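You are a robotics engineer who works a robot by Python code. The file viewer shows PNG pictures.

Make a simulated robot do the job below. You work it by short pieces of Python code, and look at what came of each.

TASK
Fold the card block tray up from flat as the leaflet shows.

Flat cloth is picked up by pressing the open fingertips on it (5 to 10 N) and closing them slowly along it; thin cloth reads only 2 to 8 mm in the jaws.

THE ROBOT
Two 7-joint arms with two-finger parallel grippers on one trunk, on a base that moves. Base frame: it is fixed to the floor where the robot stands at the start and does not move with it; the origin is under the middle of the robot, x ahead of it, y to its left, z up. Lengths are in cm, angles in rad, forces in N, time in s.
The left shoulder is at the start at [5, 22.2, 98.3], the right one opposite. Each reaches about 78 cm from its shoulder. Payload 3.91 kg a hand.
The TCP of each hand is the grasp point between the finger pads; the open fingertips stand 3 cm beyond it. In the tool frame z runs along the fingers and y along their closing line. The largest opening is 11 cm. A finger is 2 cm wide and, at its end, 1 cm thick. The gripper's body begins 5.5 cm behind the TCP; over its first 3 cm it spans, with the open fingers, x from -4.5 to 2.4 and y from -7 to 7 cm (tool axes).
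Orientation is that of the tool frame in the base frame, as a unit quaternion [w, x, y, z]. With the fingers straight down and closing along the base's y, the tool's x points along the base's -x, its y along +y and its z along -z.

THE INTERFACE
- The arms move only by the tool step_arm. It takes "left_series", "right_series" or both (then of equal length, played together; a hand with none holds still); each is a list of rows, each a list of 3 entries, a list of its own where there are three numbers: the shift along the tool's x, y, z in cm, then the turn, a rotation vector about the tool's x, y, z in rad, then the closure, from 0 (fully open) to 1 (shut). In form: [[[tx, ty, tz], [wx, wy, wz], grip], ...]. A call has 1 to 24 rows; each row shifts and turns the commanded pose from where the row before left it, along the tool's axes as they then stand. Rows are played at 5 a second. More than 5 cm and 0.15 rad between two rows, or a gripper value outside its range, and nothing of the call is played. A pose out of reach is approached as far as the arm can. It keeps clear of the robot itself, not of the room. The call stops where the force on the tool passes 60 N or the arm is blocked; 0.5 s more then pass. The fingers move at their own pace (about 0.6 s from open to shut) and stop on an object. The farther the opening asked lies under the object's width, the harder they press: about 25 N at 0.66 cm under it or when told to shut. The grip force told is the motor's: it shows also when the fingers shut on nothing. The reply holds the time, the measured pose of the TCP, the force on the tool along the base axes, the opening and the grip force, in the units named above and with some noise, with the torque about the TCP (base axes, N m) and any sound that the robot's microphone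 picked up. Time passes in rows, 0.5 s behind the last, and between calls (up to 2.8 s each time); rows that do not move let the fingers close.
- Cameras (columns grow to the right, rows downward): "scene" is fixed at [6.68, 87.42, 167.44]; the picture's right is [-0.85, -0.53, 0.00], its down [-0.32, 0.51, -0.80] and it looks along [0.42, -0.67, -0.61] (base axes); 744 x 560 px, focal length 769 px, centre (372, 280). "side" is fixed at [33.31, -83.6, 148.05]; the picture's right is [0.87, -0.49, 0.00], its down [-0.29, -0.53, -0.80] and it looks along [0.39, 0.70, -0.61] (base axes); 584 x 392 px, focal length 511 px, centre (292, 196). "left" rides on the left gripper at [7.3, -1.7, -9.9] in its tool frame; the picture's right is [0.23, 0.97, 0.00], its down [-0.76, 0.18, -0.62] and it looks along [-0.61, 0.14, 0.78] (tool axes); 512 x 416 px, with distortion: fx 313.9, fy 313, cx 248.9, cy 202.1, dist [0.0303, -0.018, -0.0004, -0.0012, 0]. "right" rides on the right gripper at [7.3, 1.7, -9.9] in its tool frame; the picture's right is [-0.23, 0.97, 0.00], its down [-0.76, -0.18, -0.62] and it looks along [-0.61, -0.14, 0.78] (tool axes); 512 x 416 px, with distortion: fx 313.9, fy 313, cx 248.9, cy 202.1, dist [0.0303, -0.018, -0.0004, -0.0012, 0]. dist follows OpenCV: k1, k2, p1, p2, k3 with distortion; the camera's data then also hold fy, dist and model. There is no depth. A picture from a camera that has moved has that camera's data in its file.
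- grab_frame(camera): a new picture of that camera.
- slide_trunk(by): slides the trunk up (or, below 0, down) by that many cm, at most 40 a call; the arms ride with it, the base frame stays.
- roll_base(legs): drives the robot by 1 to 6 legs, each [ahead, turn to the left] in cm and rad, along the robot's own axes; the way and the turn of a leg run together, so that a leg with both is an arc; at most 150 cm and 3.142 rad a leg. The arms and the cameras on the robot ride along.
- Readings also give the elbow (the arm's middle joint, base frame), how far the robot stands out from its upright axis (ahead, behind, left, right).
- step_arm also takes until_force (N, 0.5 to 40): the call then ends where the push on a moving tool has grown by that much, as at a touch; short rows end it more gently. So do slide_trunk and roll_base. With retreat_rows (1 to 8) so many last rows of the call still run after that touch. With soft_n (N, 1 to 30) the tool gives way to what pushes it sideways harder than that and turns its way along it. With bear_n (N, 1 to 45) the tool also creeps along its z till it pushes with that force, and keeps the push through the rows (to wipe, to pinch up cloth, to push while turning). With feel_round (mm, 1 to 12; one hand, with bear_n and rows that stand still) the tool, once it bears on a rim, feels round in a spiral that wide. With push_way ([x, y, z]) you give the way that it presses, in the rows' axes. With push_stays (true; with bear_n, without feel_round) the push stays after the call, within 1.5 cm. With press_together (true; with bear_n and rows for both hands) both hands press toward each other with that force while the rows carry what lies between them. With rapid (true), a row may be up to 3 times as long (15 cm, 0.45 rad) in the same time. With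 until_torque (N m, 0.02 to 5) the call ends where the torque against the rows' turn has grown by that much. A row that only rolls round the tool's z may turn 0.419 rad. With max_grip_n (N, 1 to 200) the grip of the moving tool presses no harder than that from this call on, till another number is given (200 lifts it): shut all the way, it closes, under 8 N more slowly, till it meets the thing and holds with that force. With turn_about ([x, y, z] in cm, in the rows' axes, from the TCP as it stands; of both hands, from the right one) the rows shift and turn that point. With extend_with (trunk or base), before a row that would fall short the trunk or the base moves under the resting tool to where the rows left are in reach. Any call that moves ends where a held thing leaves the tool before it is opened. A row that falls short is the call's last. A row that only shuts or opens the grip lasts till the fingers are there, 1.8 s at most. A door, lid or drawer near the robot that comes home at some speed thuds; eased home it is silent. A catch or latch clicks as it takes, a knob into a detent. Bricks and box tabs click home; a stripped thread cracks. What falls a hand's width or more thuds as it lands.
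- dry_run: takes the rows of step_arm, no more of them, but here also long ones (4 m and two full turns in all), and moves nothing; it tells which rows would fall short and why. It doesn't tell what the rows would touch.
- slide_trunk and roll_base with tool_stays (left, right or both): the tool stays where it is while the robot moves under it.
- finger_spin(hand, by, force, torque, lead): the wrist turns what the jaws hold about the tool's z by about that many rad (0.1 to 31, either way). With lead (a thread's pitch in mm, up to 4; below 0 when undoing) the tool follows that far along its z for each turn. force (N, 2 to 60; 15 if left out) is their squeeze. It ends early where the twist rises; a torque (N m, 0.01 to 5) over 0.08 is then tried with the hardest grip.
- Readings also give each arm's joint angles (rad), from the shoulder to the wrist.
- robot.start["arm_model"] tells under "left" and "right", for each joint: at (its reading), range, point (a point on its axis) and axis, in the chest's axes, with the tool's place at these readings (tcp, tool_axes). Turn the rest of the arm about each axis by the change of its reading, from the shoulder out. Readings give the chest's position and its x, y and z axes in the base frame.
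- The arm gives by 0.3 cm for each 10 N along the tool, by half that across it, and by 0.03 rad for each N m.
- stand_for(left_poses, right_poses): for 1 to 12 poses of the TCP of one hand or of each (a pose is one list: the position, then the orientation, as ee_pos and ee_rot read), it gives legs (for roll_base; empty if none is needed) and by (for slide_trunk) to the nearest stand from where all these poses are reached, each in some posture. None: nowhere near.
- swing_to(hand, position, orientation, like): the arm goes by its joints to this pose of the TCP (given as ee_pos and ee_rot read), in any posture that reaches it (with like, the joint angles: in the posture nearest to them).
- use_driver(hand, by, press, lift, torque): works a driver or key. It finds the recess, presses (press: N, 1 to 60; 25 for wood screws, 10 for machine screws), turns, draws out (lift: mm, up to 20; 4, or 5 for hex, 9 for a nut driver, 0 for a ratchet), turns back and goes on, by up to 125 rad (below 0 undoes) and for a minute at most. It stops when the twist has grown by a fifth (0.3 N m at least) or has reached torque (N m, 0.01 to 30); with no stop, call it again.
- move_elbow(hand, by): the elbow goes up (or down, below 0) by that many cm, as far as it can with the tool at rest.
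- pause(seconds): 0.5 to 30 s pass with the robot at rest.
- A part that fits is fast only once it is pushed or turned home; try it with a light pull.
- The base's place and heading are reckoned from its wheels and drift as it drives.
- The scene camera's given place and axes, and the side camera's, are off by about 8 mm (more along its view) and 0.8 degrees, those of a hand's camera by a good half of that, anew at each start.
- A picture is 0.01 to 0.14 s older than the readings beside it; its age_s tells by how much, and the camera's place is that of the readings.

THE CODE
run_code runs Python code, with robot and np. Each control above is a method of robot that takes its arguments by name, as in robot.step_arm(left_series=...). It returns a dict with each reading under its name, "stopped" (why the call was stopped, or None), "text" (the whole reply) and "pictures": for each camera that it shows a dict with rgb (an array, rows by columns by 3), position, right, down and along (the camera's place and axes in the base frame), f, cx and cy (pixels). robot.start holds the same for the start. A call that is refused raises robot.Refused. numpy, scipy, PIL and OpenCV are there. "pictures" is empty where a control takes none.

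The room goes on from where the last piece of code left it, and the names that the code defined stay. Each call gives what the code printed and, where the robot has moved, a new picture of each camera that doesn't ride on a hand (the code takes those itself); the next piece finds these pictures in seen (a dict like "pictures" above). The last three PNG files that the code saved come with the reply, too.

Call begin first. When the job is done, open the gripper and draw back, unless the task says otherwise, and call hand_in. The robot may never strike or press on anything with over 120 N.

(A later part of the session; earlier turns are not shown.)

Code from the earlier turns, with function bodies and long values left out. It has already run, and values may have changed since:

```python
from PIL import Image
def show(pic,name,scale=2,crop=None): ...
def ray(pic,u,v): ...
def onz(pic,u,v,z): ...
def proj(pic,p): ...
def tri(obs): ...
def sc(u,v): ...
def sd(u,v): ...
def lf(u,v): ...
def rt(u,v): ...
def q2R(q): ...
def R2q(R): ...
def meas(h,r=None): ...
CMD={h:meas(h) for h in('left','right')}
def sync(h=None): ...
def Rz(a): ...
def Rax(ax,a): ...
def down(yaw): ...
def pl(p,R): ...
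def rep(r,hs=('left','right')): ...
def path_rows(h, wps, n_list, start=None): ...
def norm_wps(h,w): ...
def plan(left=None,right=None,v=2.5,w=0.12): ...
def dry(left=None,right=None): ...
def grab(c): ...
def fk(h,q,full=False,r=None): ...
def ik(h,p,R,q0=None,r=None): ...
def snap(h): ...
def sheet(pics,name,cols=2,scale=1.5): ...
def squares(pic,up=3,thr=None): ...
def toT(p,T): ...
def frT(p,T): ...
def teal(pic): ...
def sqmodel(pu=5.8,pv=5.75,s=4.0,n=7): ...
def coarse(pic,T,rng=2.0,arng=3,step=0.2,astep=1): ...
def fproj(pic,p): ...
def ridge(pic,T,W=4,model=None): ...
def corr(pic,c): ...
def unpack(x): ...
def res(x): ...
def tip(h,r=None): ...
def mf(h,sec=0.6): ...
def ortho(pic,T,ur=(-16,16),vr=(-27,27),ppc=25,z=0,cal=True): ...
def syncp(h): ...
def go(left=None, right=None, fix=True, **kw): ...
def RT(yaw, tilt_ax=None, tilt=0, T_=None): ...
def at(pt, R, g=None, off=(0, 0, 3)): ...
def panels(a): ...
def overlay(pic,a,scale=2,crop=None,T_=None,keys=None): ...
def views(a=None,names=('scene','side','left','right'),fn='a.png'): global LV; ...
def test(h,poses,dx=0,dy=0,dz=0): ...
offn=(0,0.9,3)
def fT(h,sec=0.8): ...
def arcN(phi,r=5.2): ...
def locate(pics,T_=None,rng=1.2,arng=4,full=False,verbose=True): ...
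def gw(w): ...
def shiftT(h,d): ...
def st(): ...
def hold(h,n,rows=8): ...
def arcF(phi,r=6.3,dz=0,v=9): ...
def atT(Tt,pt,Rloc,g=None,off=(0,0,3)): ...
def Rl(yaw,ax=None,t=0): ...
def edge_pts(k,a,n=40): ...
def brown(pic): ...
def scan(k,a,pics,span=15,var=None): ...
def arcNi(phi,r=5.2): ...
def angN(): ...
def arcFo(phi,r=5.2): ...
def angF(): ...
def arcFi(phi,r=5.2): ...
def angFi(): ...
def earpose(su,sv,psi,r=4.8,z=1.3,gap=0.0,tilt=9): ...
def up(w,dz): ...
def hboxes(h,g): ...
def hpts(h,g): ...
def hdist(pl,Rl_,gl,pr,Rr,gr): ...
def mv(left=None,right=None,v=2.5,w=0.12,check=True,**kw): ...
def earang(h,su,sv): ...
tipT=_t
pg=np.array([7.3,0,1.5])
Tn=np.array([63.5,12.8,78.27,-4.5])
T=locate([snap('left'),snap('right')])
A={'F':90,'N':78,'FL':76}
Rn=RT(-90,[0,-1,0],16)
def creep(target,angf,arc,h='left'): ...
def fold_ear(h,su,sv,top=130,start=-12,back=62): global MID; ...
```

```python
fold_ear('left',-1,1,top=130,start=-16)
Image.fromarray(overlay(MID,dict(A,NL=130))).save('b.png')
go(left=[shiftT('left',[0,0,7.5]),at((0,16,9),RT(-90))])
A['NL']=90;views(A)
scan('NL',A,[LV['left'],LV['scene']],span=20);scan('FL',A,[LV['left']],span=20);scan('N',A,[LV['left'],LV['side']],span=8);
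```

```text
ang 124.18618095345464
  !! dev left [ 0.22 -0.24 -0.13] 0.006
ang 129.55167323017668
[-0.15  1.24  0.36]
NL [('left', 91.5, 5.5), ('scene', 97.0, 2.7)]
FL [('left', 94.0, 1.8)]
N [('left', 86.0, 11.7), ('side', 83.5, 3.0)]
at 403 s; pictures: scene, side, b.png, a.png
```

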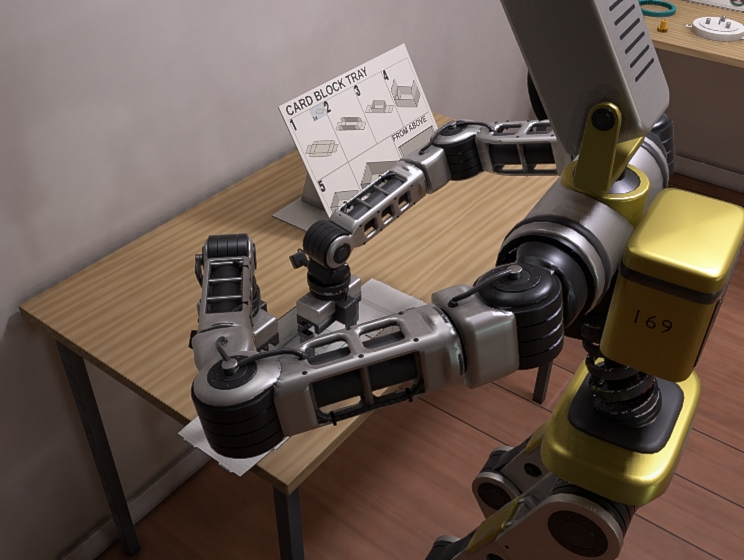

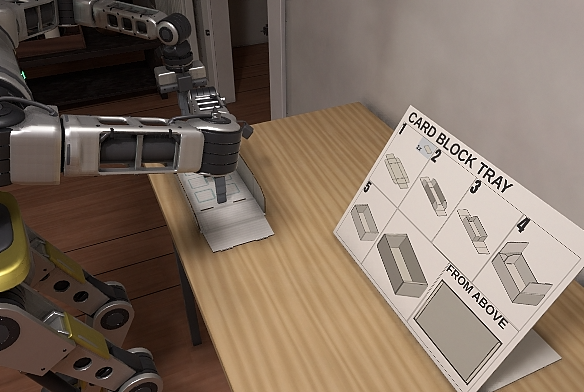

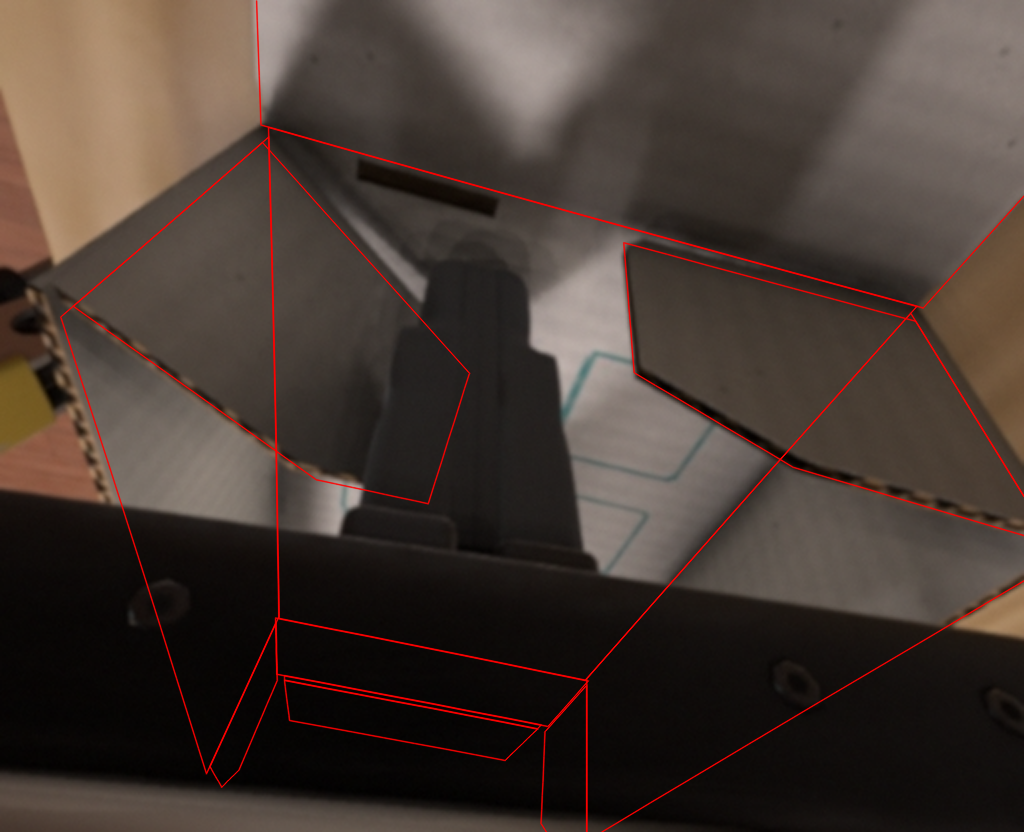

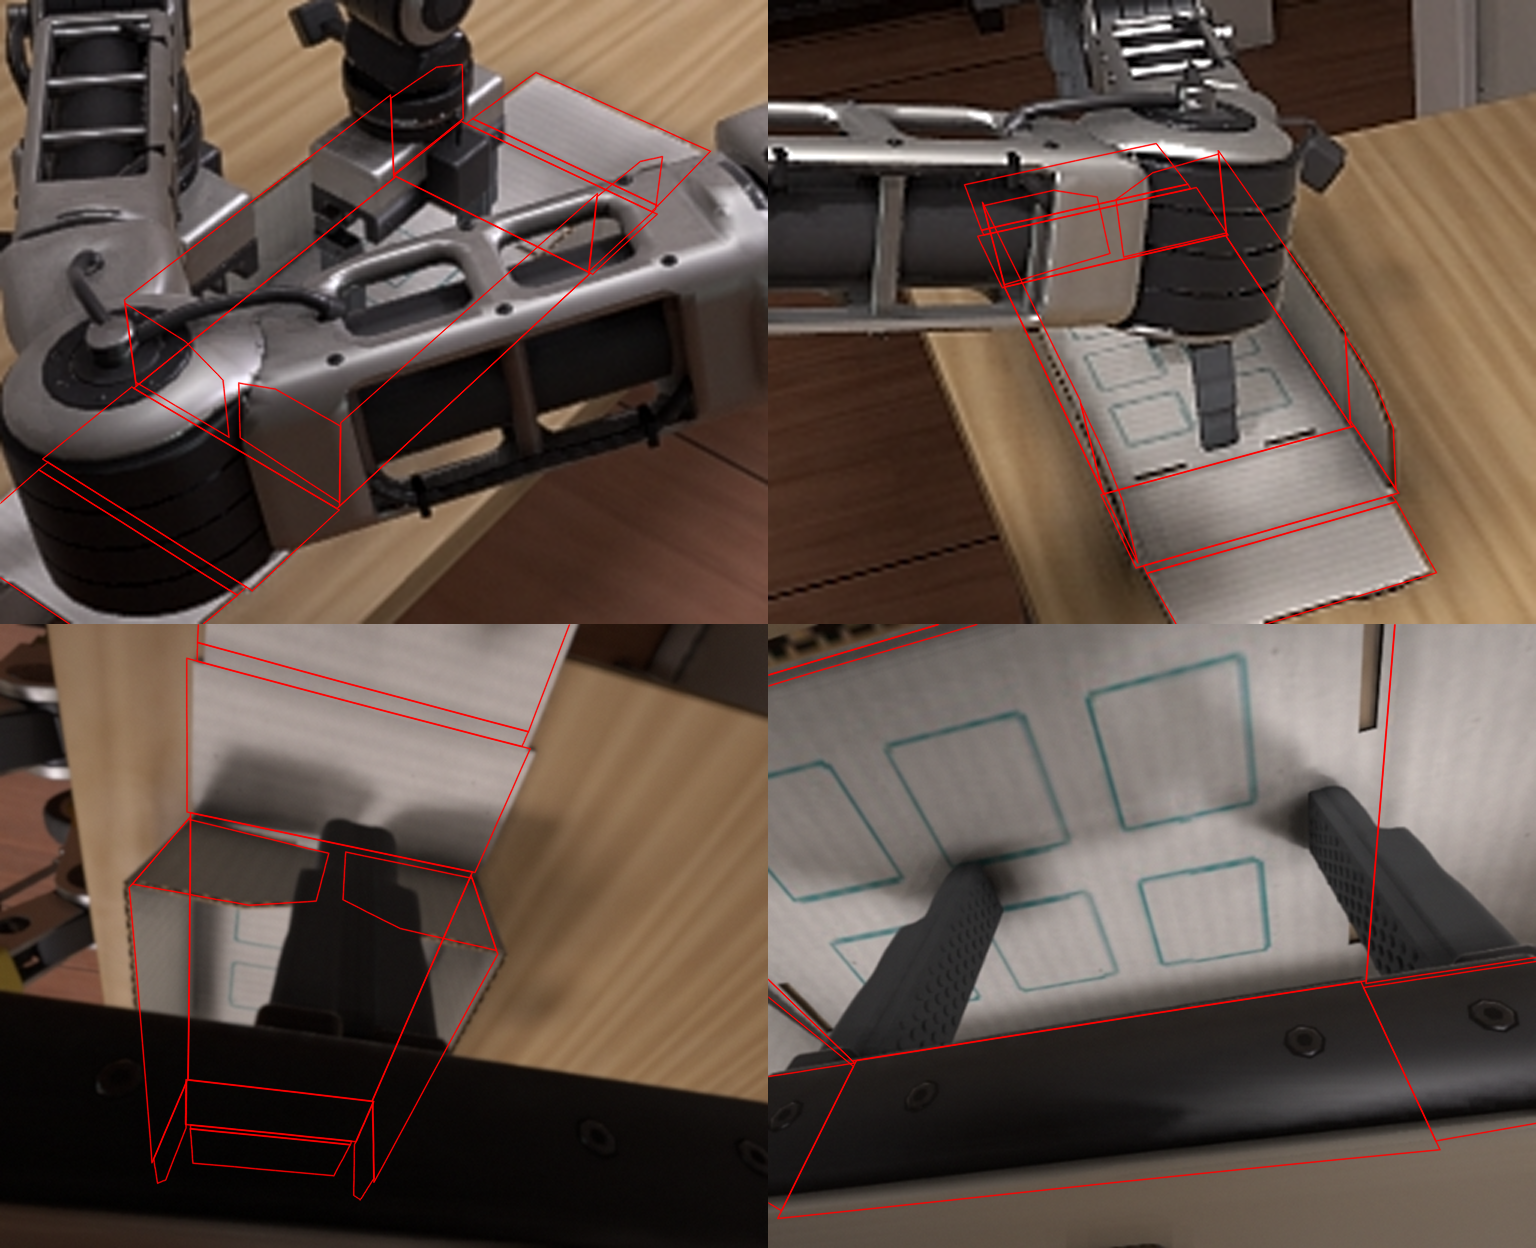

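```python
sync('right')
go(right=shiftT('right',[0,0,10]),v=1.5)
go(right=at((0,-16,9),RT(90),1.0))
go(left=at((0,3.5,9),RT(0),gw(9)))
T=locate([snap('left'),snap('right')])
go(left=at((0,3.5,0.3),RT(0)));hold('left',15)
fold_ear('right',1,-1,top=130,start=-14)
Image.fromarray(overlay(MID,dict(A,FR=130))).save('b.png')
go(right=[shiftT('right',[0,0,7.5]),at((0,-16,9),RT(90))])
A['FR']=90;views(A)
scan('FR',A,[LV['right'],LV['scene']],span=20);scan('F',A,[LV['right'],LV['scene']],span=8);scan('N',A,[LV['right'],LV['side']],span=8);
```

```text
T [63.5  13.02 78.27 -4.34] n [136, 46] rms 0.54
t 416.9 stop=None
  l p[63.87 16.59 81.25] F[-3.1  4.3 15.3] M[-0.13  0.17 -0.05] w8.87 gf0.0
  >> left_mean force: [-2.94, 3.05, 13.53]
  >> left_still pressing with: 15
  >> right_mean force: [0.27, 0.07, 0.06]
  >> left joints allow a turn about the tool's z of: [4.014, -2.618]
ang 123.99097782000682
ang 128.93264123022146
[-1.   -0.62  0.21]
FR [('right', 84.0, 6.2), ('scene', 91.0, 8.2)]
F [('right', 91.0, 5.2), ('scene', 82.0, 2.3)]
N [('right', 85.5, 8.9), ('side', 83.5, 1.9)]
at 432 s; pictures: scene, side, b.png, a.png
```

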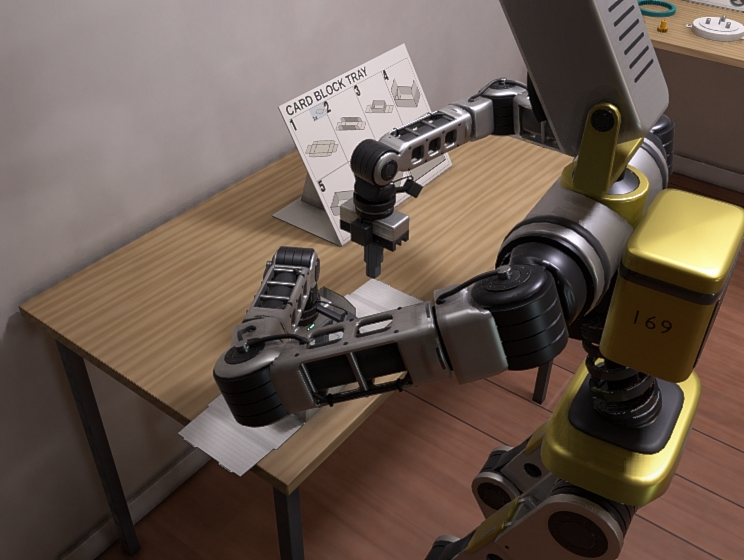

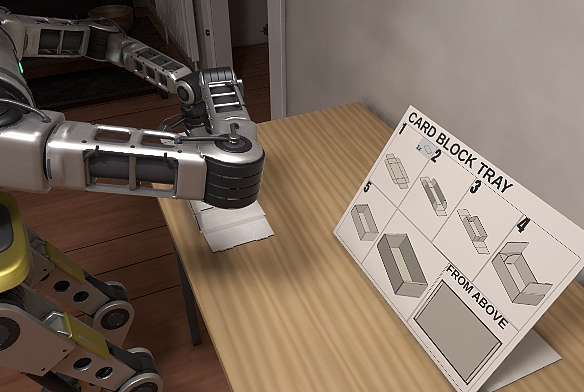

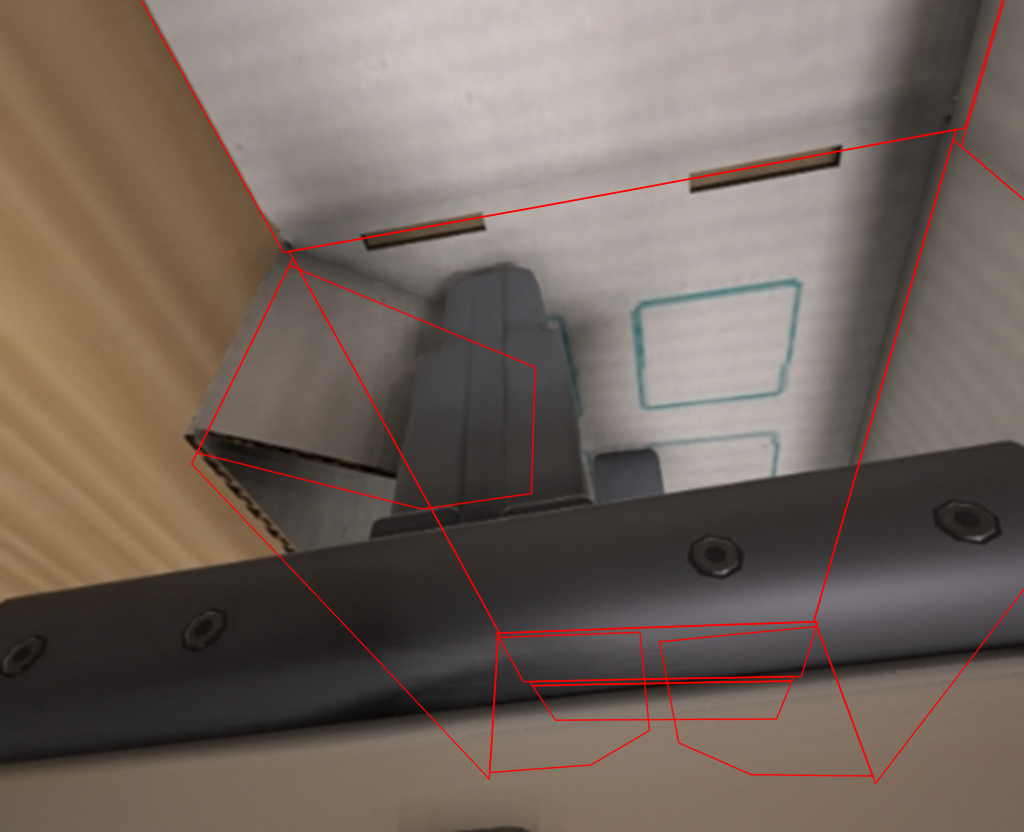

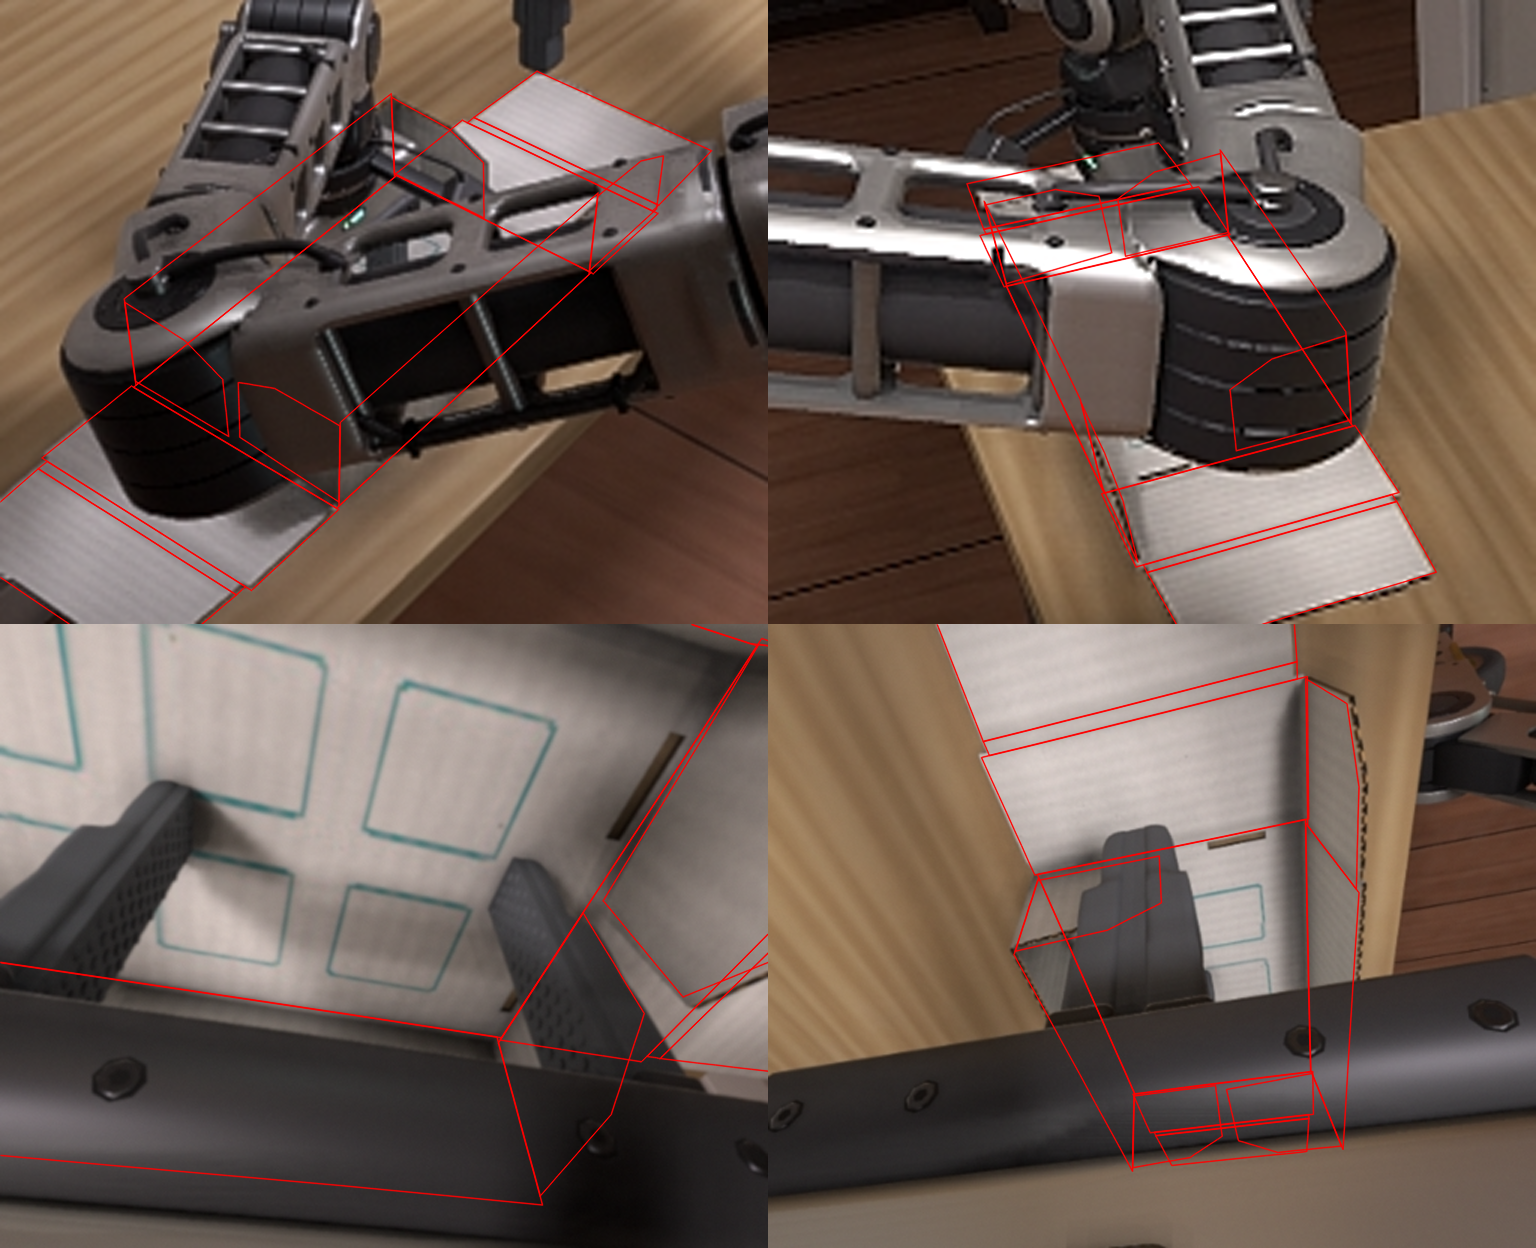

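```python
fold_ear('right',-1,-1,top=131,start=-17)
Image.fromarray(overlay(MID,dict(A,NR=130))).save('b.png')
go(right=[shiftT('right',[0,0,7.5]),at((0,-11,10),RT(90),0.0)],hold=3)
A['NR']=90;views(A)
print(locate([LV['right']]))
scan('FR',A,[LV['right'],LV['scene']],span=20);scan('NR',A,[LV['right'],LV['scene']],span=20);scan('F',A,[LV['right'],LV['scene']],span=8);scan('N',A,[LV['right'],LV['side']],span=8);
```

```text
ang 122.89693668338295
ang 129.74008682224633
[ 0.21 -1.09 -0.13]
T [63.71 12.93 78.27 -4.33] n [123] rms 0.31
[63.71 12.93 78.27 -4.33]
FR [('right', 85.5, 30.5), ('scene', 107.5, 5.4)]
NR [('right', 87.0, 24.0), ('scene', 89.5, 4.0)]
F [('right', 91.0, 13.1), ('scene', 82.0, 1.9)]
N [('right', 86.0, 10.5), ('side', 85.0, 5.6)]
at 447 s; pictures: scene, side, b.png, a.png
```

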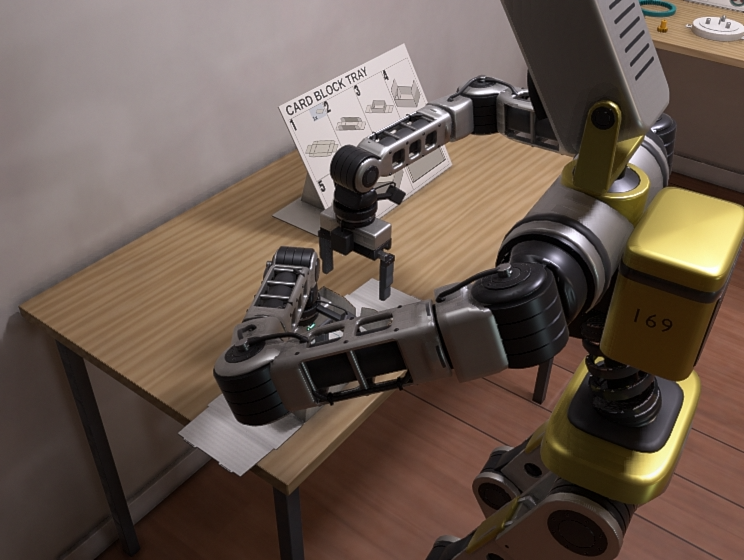

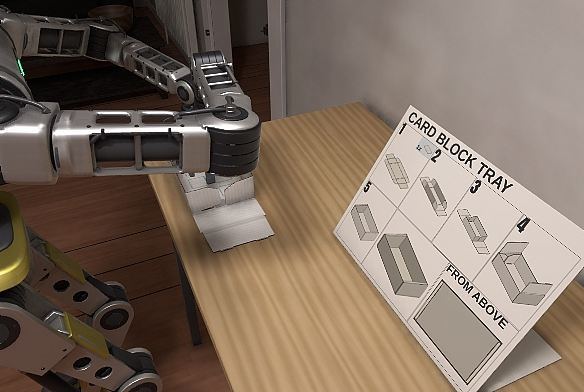

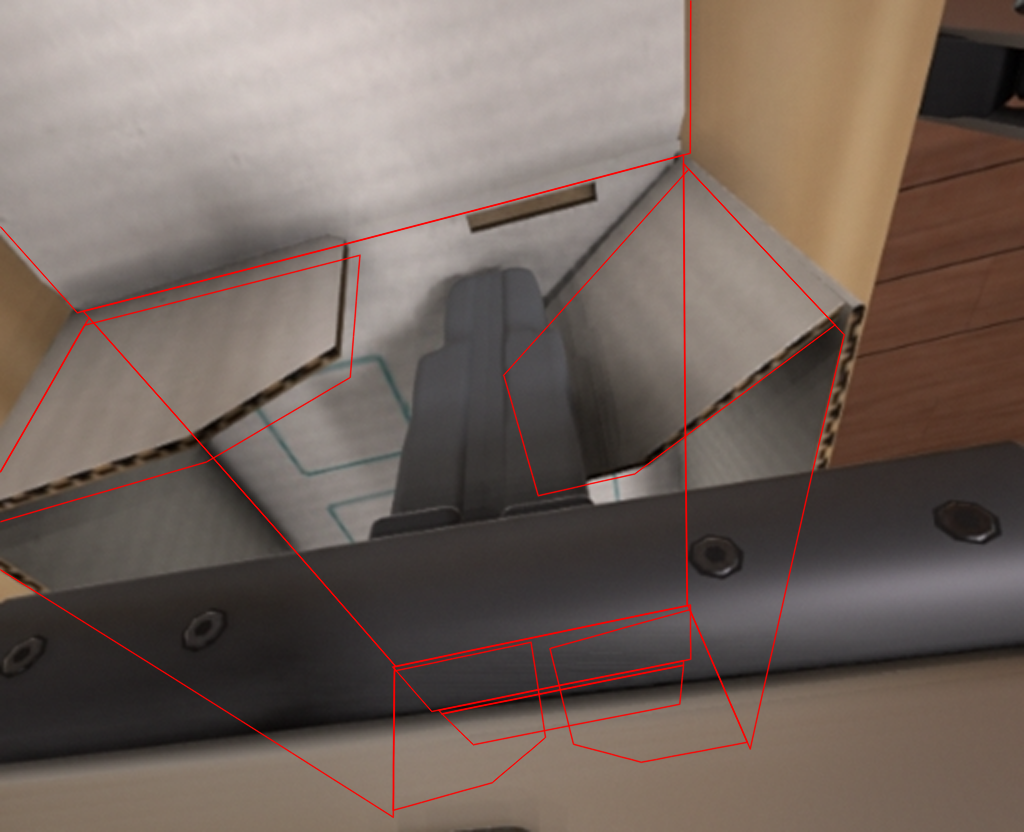

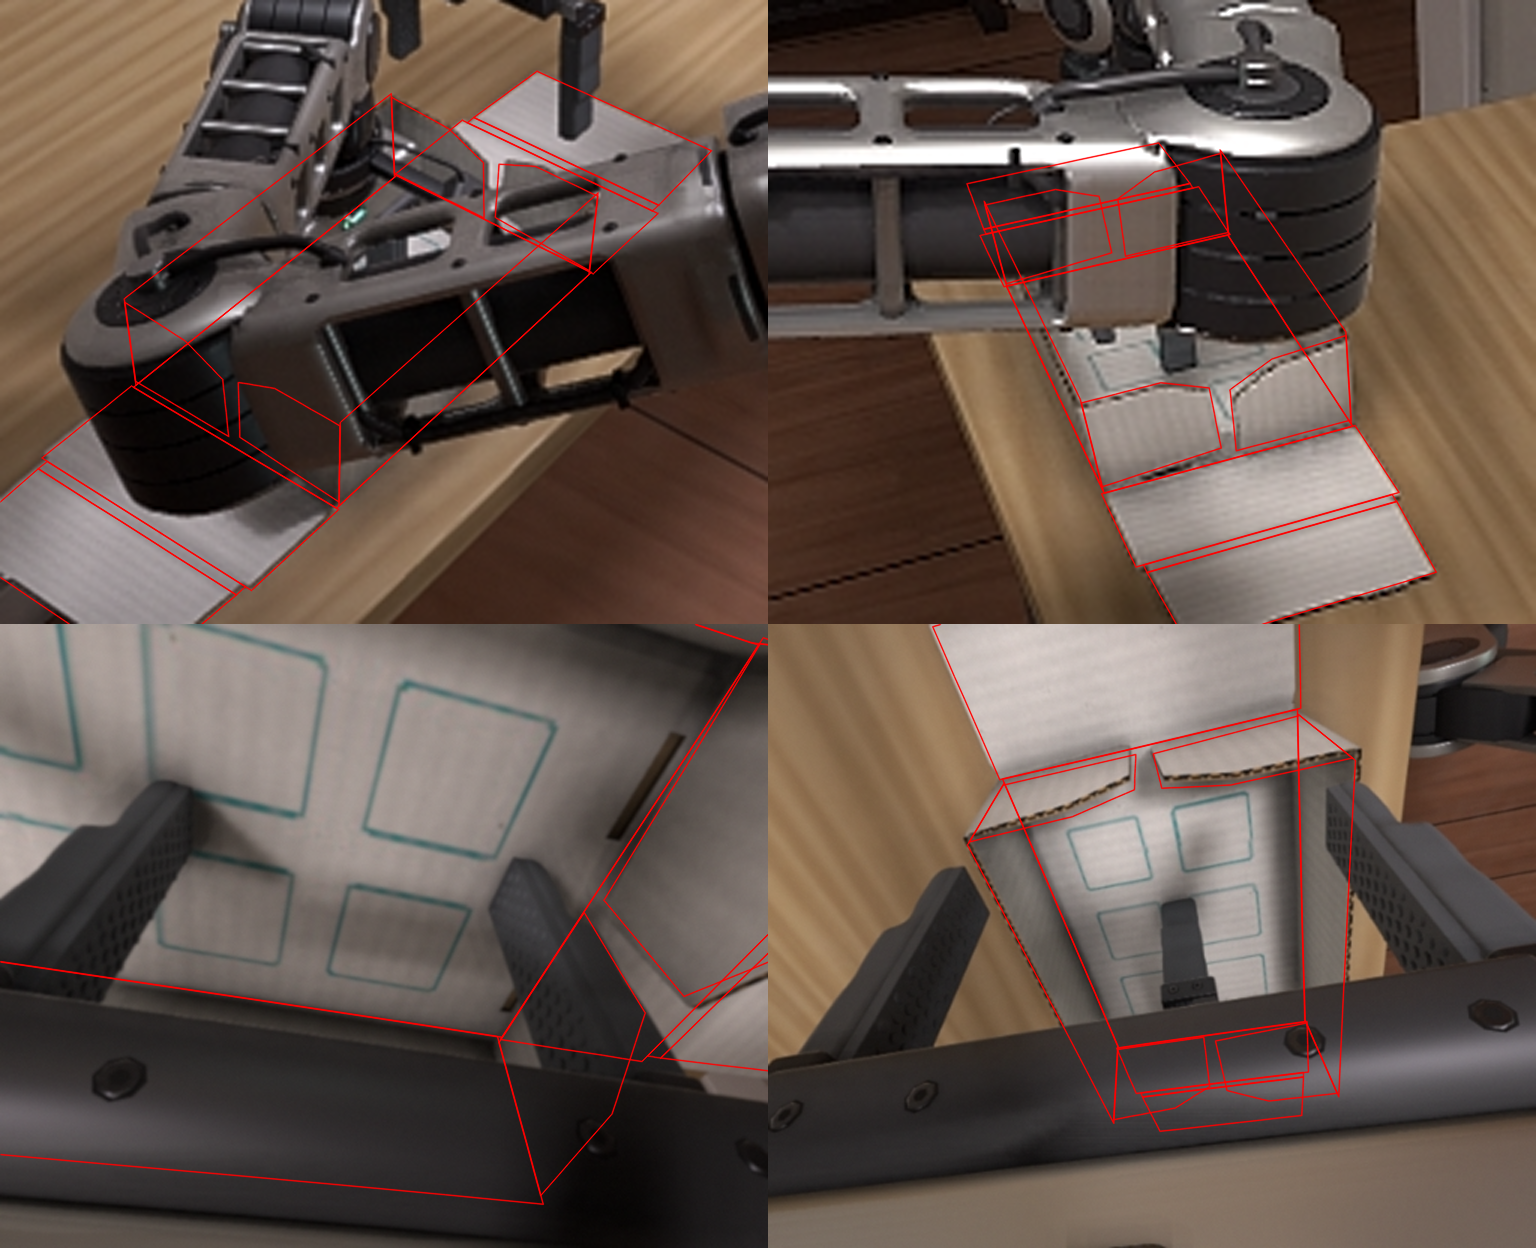

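```python
T=locate([LV['right'],LV['left']])
go(right=(None,None,1.0),hold=3)
fold_ear('right',1,-1,top=135,start=66,back=66)
fold_ear('right',-1,-1,top=134,start=66,back=66)
go(right=[shiftT('right',[0,0,7.5]),at((0,-11,10),RT(90),0.0)],hold=3)
views(A)
print(locate([LV['right']]))
scan('FR',A,[LV['right']],span=20);scan('NR',A,[LV['right']],span=20);scan('F',A,[LV['right']],span=8);scan('N',A,[LV['right'],LV['side']],span=8);
```

```text
T [63.77 12.8  78.27 -4.37] n [123, 99] rms 1.08
ang 126.73367269167908
  !! dev right [-0.05 -0.4   0.03] 0.006
ang 132.80301676334346
ang 135.85241190746672
[-0.31 -1.21  0.02]
  !! dev right [-0.21 -0.36  0.2 ] 0.006
ang 126.51459721064535
ang 132.10139394914893
ang 135.02789400057736
[ 0.1  -0.66 -0.49]
T [63.62 12.99 78.27 -4.38] n [119] rms 0.40
[63.62 12.99 78.27 -4.38]
FR [('right', 100.0, 28.9)]
NR [('right', 97.5, 18.7)]
F [('right', 92.5, 13.9)]
N [('right', 79.0, 10.0), ('side', 79.5, 4.3)]
at 471 s; pictures: scene, side, a.png
```

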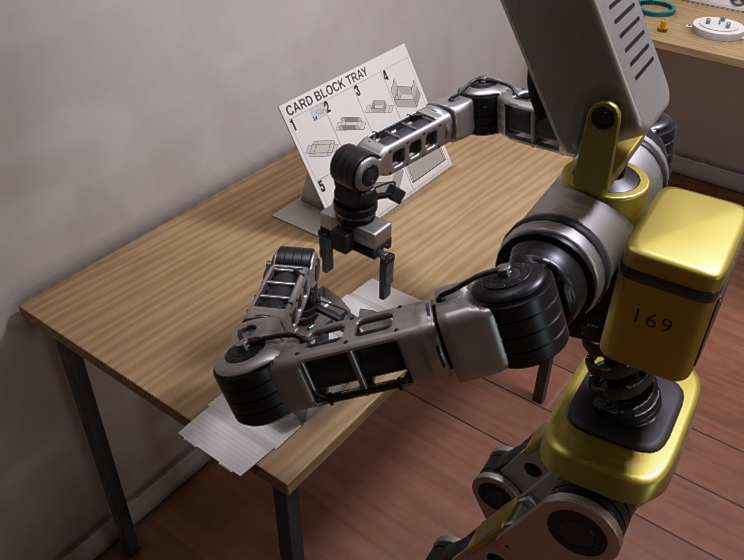

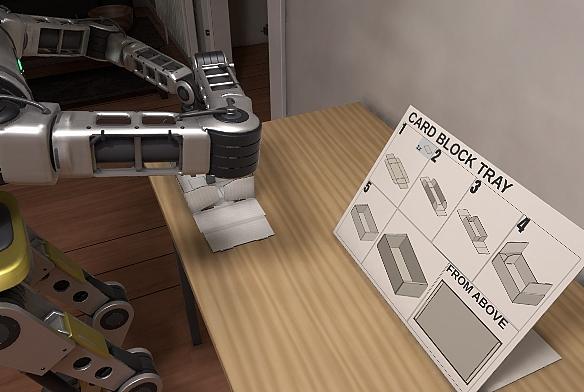

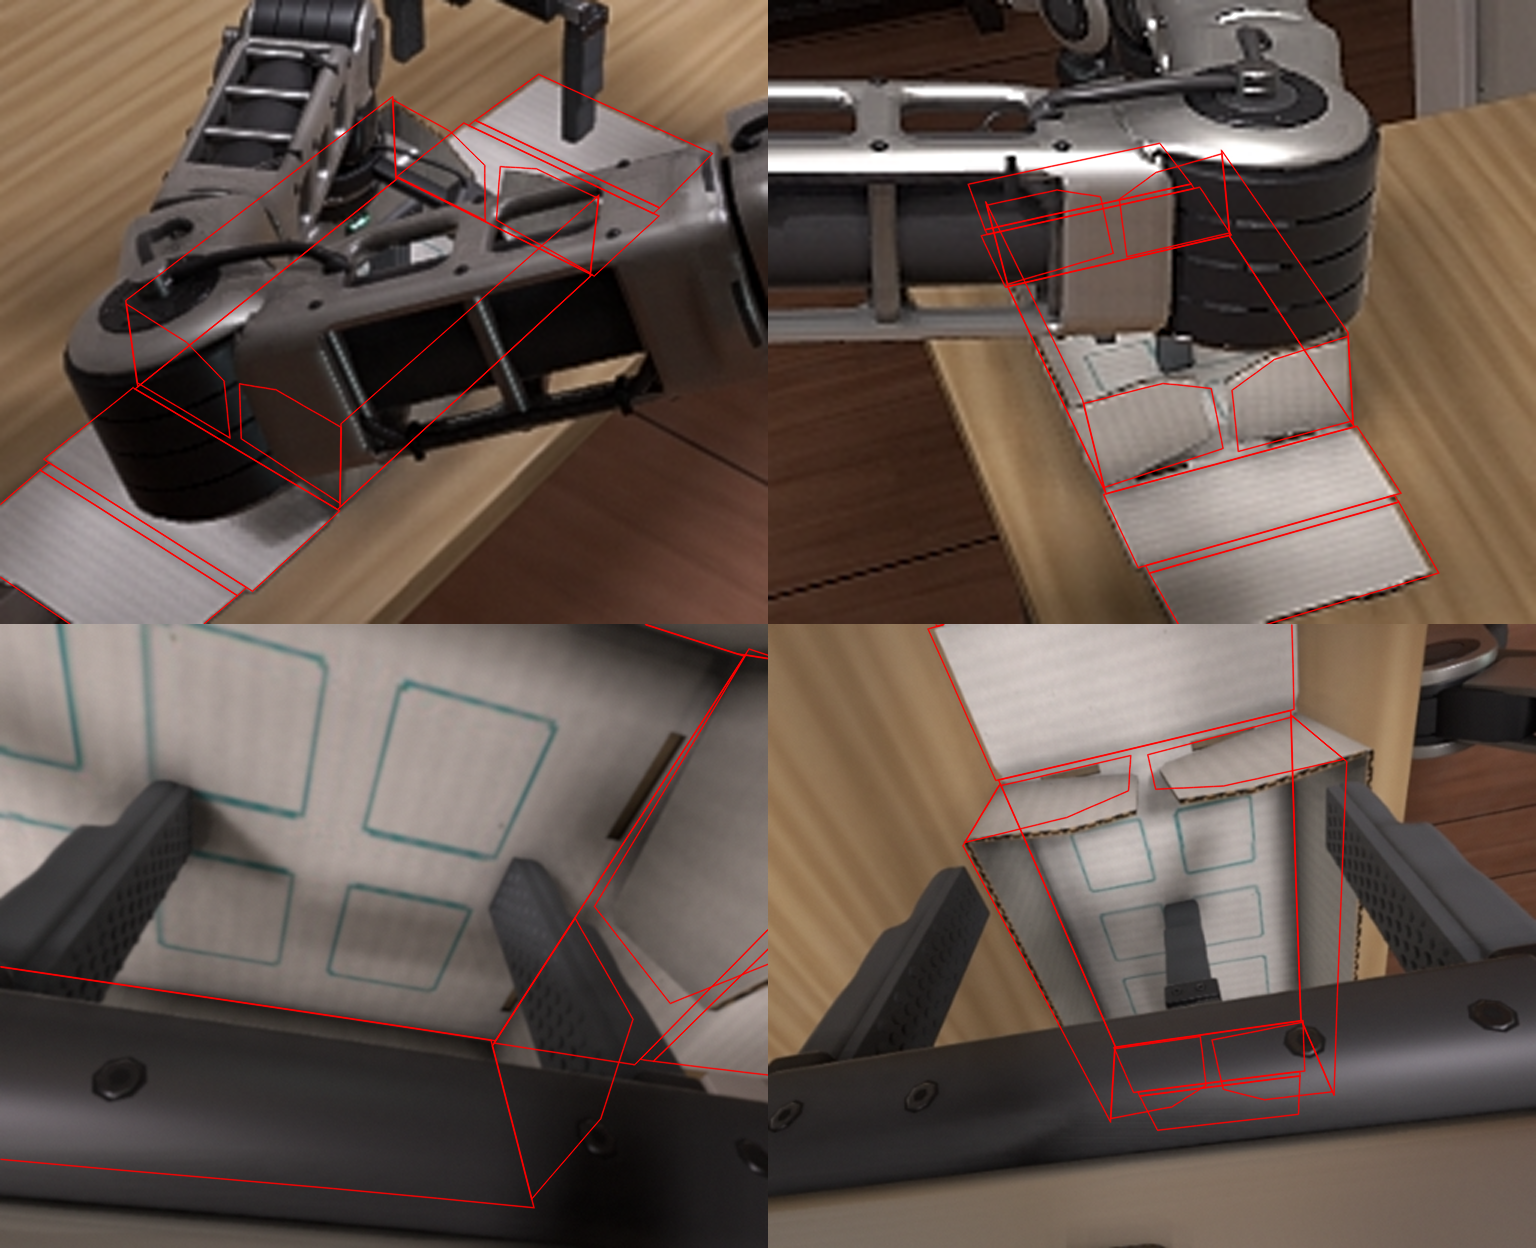

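```python
T=locate([LV['right']])
Rr=RT(90)
go(right=[at((-0.2,-8.9,8),Rr,gw(5))],hold=2)
go(right=at((-0.2,-8.9,2.5),Rr),v=1.2)
mv(right=at((-0.2,-10.2,2.5),Rr),v=0.3,quiet=True);print(tipT('right'),fT('right'))
mv(right=at((-0.2,-8.9,2.5),Rr),v=0.4,quiet=True)
go(right=at((-0.2,-8.9,8.5),Rr),v=1.5)
Rq=RT(90,[0,-1,0],8)
go(right=[at((-10.8,-8.9,8.5),Rq,1.0),at((-10.8,-8.9,4.5),Rq)])
mv(right=at((-8.25,-8.9,4.5),Rq),v=0.25,quiet=True);print(tipT('right'),fT('right'))
views(dict(A,N=92),names=('right','side'),fn='b.png')
mv(right=at((-10.5,-8.9,4.5),Rq),v=0.4,quiet=True)
go(right=[shiftT('right',[0,0,5]),at((0,-11,10),RT(90),0.0)],hold=3)
views(A)
scan('FR',A,[LV['right']],span=20);scan('NR',A,[LV['right']],span=20);scan('F',A,[LV['right']],span=8);scan('N',A,[LV['right'],LV['side']],span=8);
```

```text
T [63.62 12.99 78.27 -4.38] n [119] rms 0.40
[ -0.41 -10.1    2.67] [0.06 0.36 0.13]
[-8.4  -8.99  4.46] [-0.73 -0.66 -0.66]
FR [('right', 84.5, 24.9)]
NR [('right', 82.5, 17.5)]
F [('right', 91.0, 13.1)]
N [('right', 87.0, 10.2), ('side', 86.5, 5.4)]
at 489 s; pictures: scene, side, b.png, a.png
```

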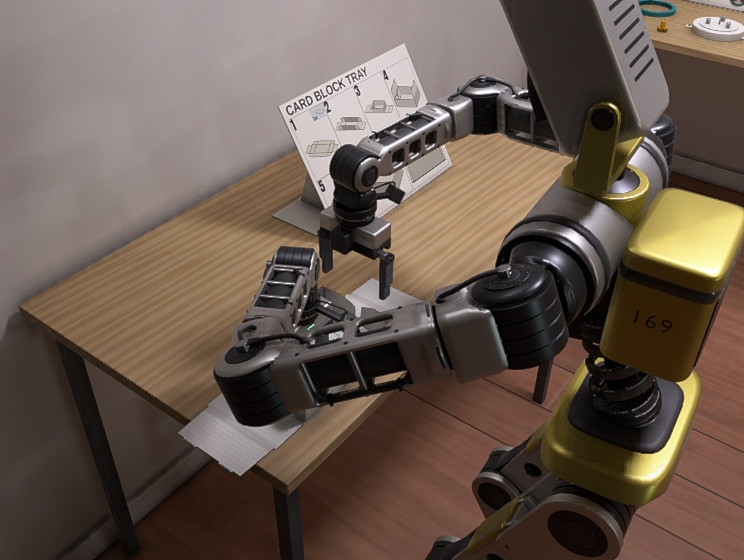

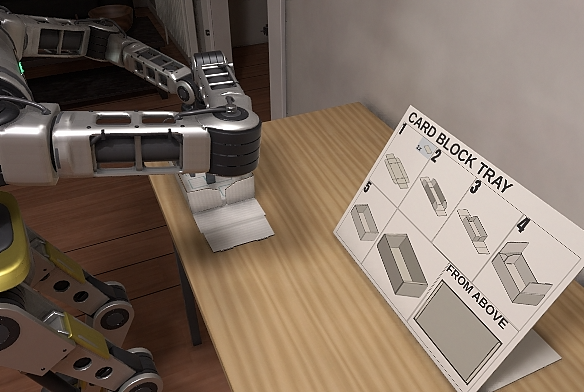

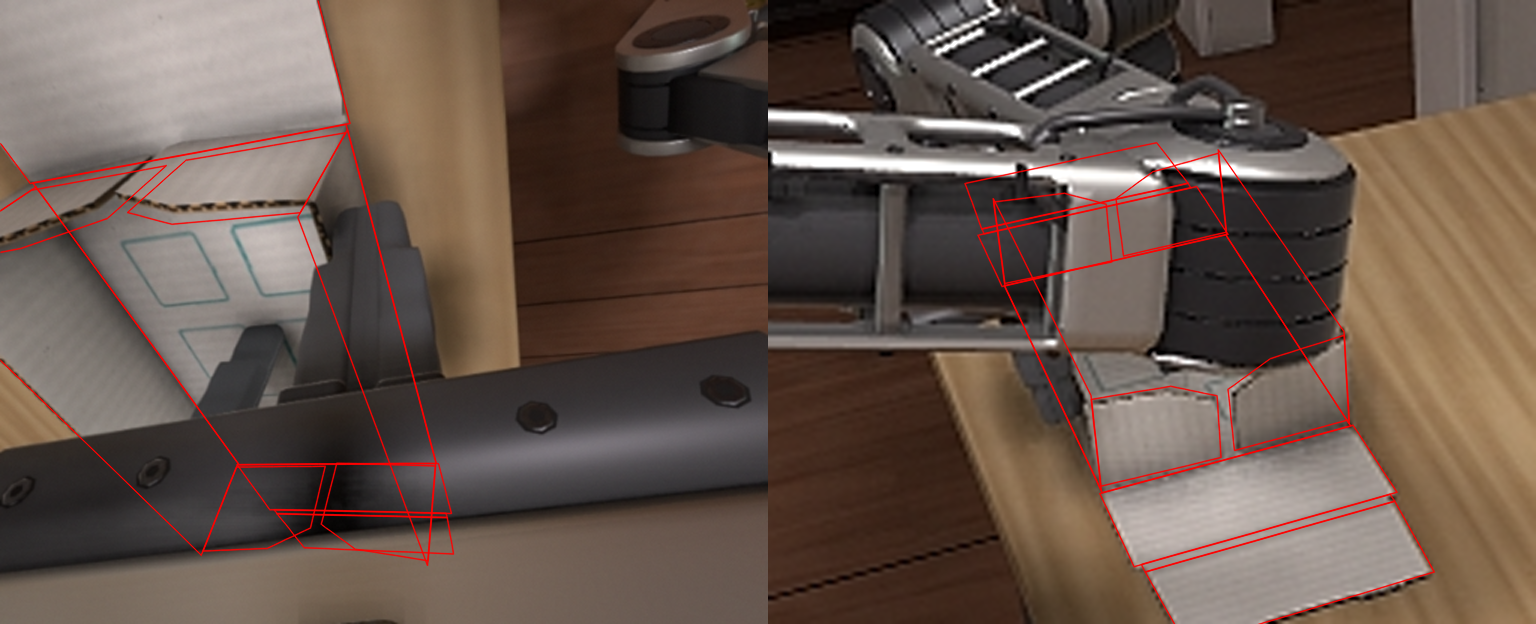

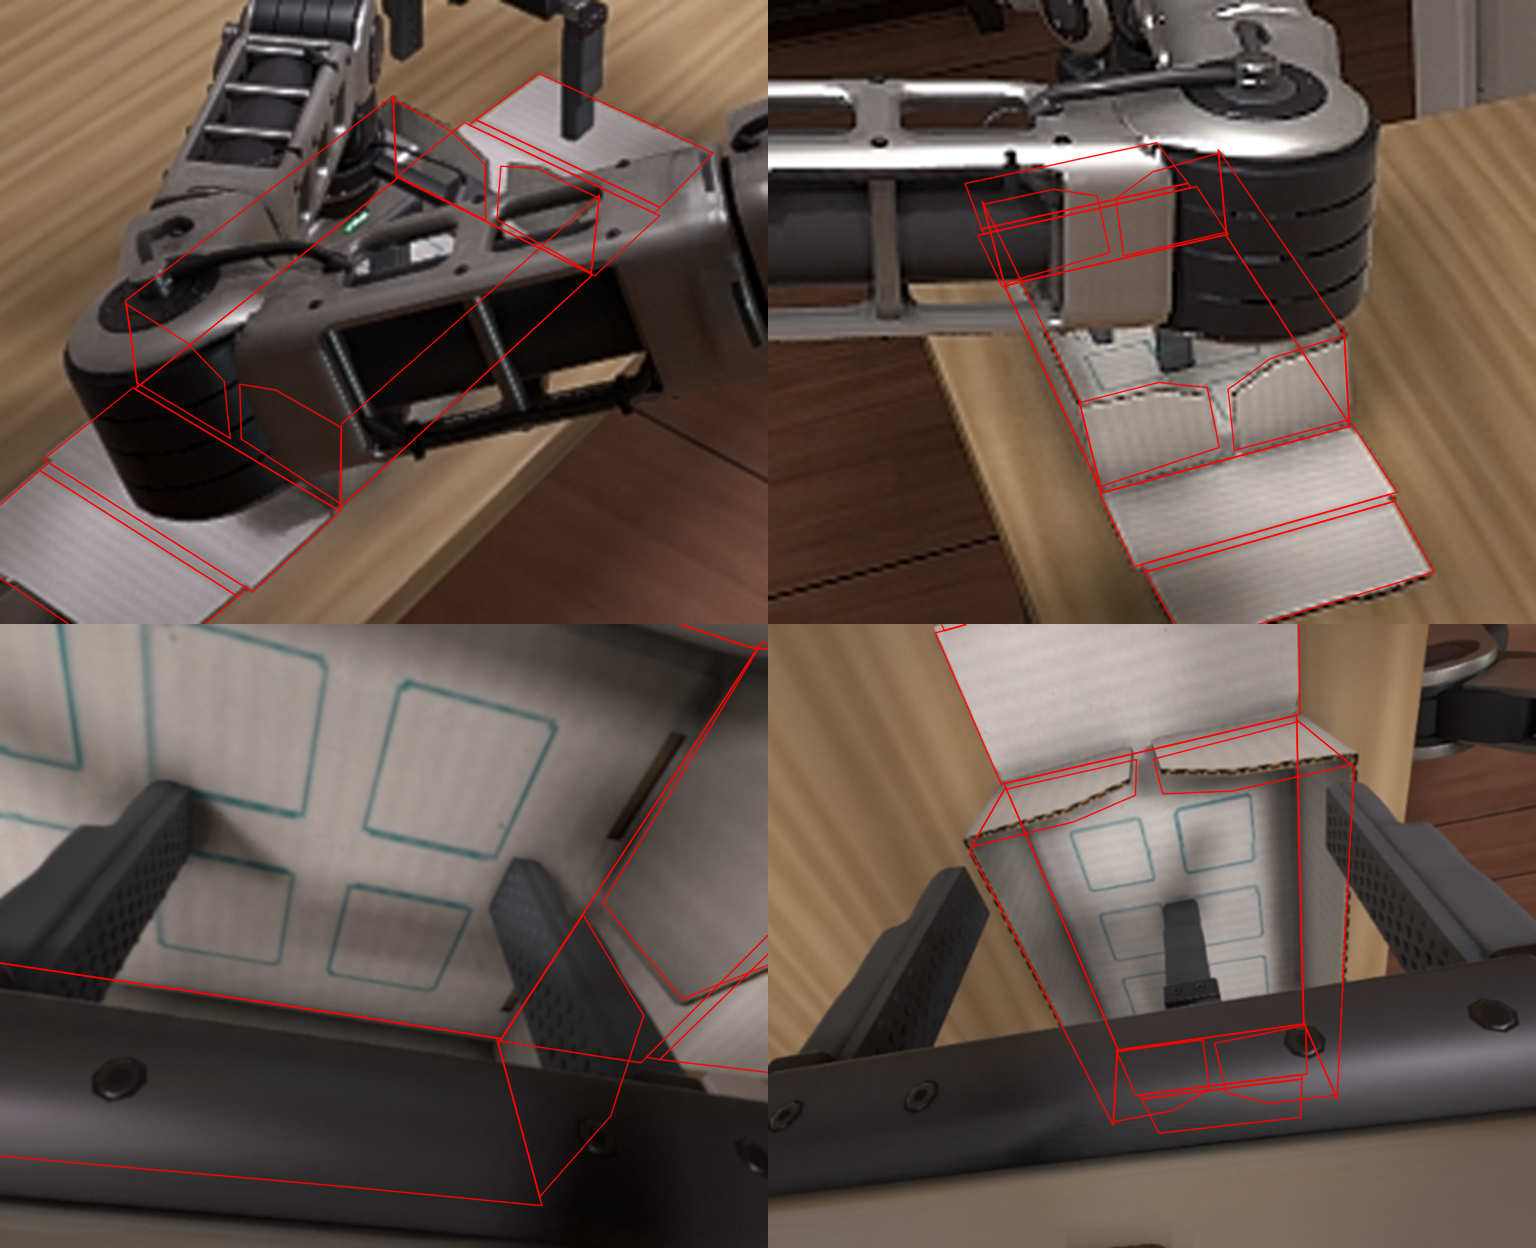

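```python
go(right=at((-0.1,-14,8),Rr,gw(3)),hold=2)
go(right=at((-0.1,-14,2.5),Rr),v=1.2)
for vv in(-12.45,-12.2,-12.0):
    mv(right=at((-0.1,vv,2.5),Rr),v=0.25,quiet=True);p=tipT('right')
    go(right=[at((-0.1,-13.6,2.5),Rr),at((-0.1,-13.6,8),Rr)],v=1.0)
    go(right=at((0,-11,10),Rr,0.0),hold=3)
    s_=snap('right');T=locate([s_]);print(p)
    a1=scan('FR',A,[s_])[0][1];a2=scan('NR',A,[s_])[0][1]
    if min(a1,a2)>88: break
    go(right=at((-0.1,-14,8),Rr,gw(3)),hold=2);go(right=at((-0.1,-14,2.5),Rr),v=1.2)
A.update(FR=a1,NR=a2,N=87,F=91);views(A)
```

```text
T [63.68 12.9  78.27 -4.33] n [123] rms 0.30
[ -0.18 -12.53   2.54]
FR [('right', 86.5, 31.4)]
NR [('right', 86.0, 26.4)]
T [63.69 12.81 78.27 -4.39] n [120] rms 0.28
[ -0.21 -12.29   2.47]
FR [('right', 89.5, 30.2)]
NR [('right', 89.0, 26.3)]
at 508 s; pictures: scene, side, a.png
```

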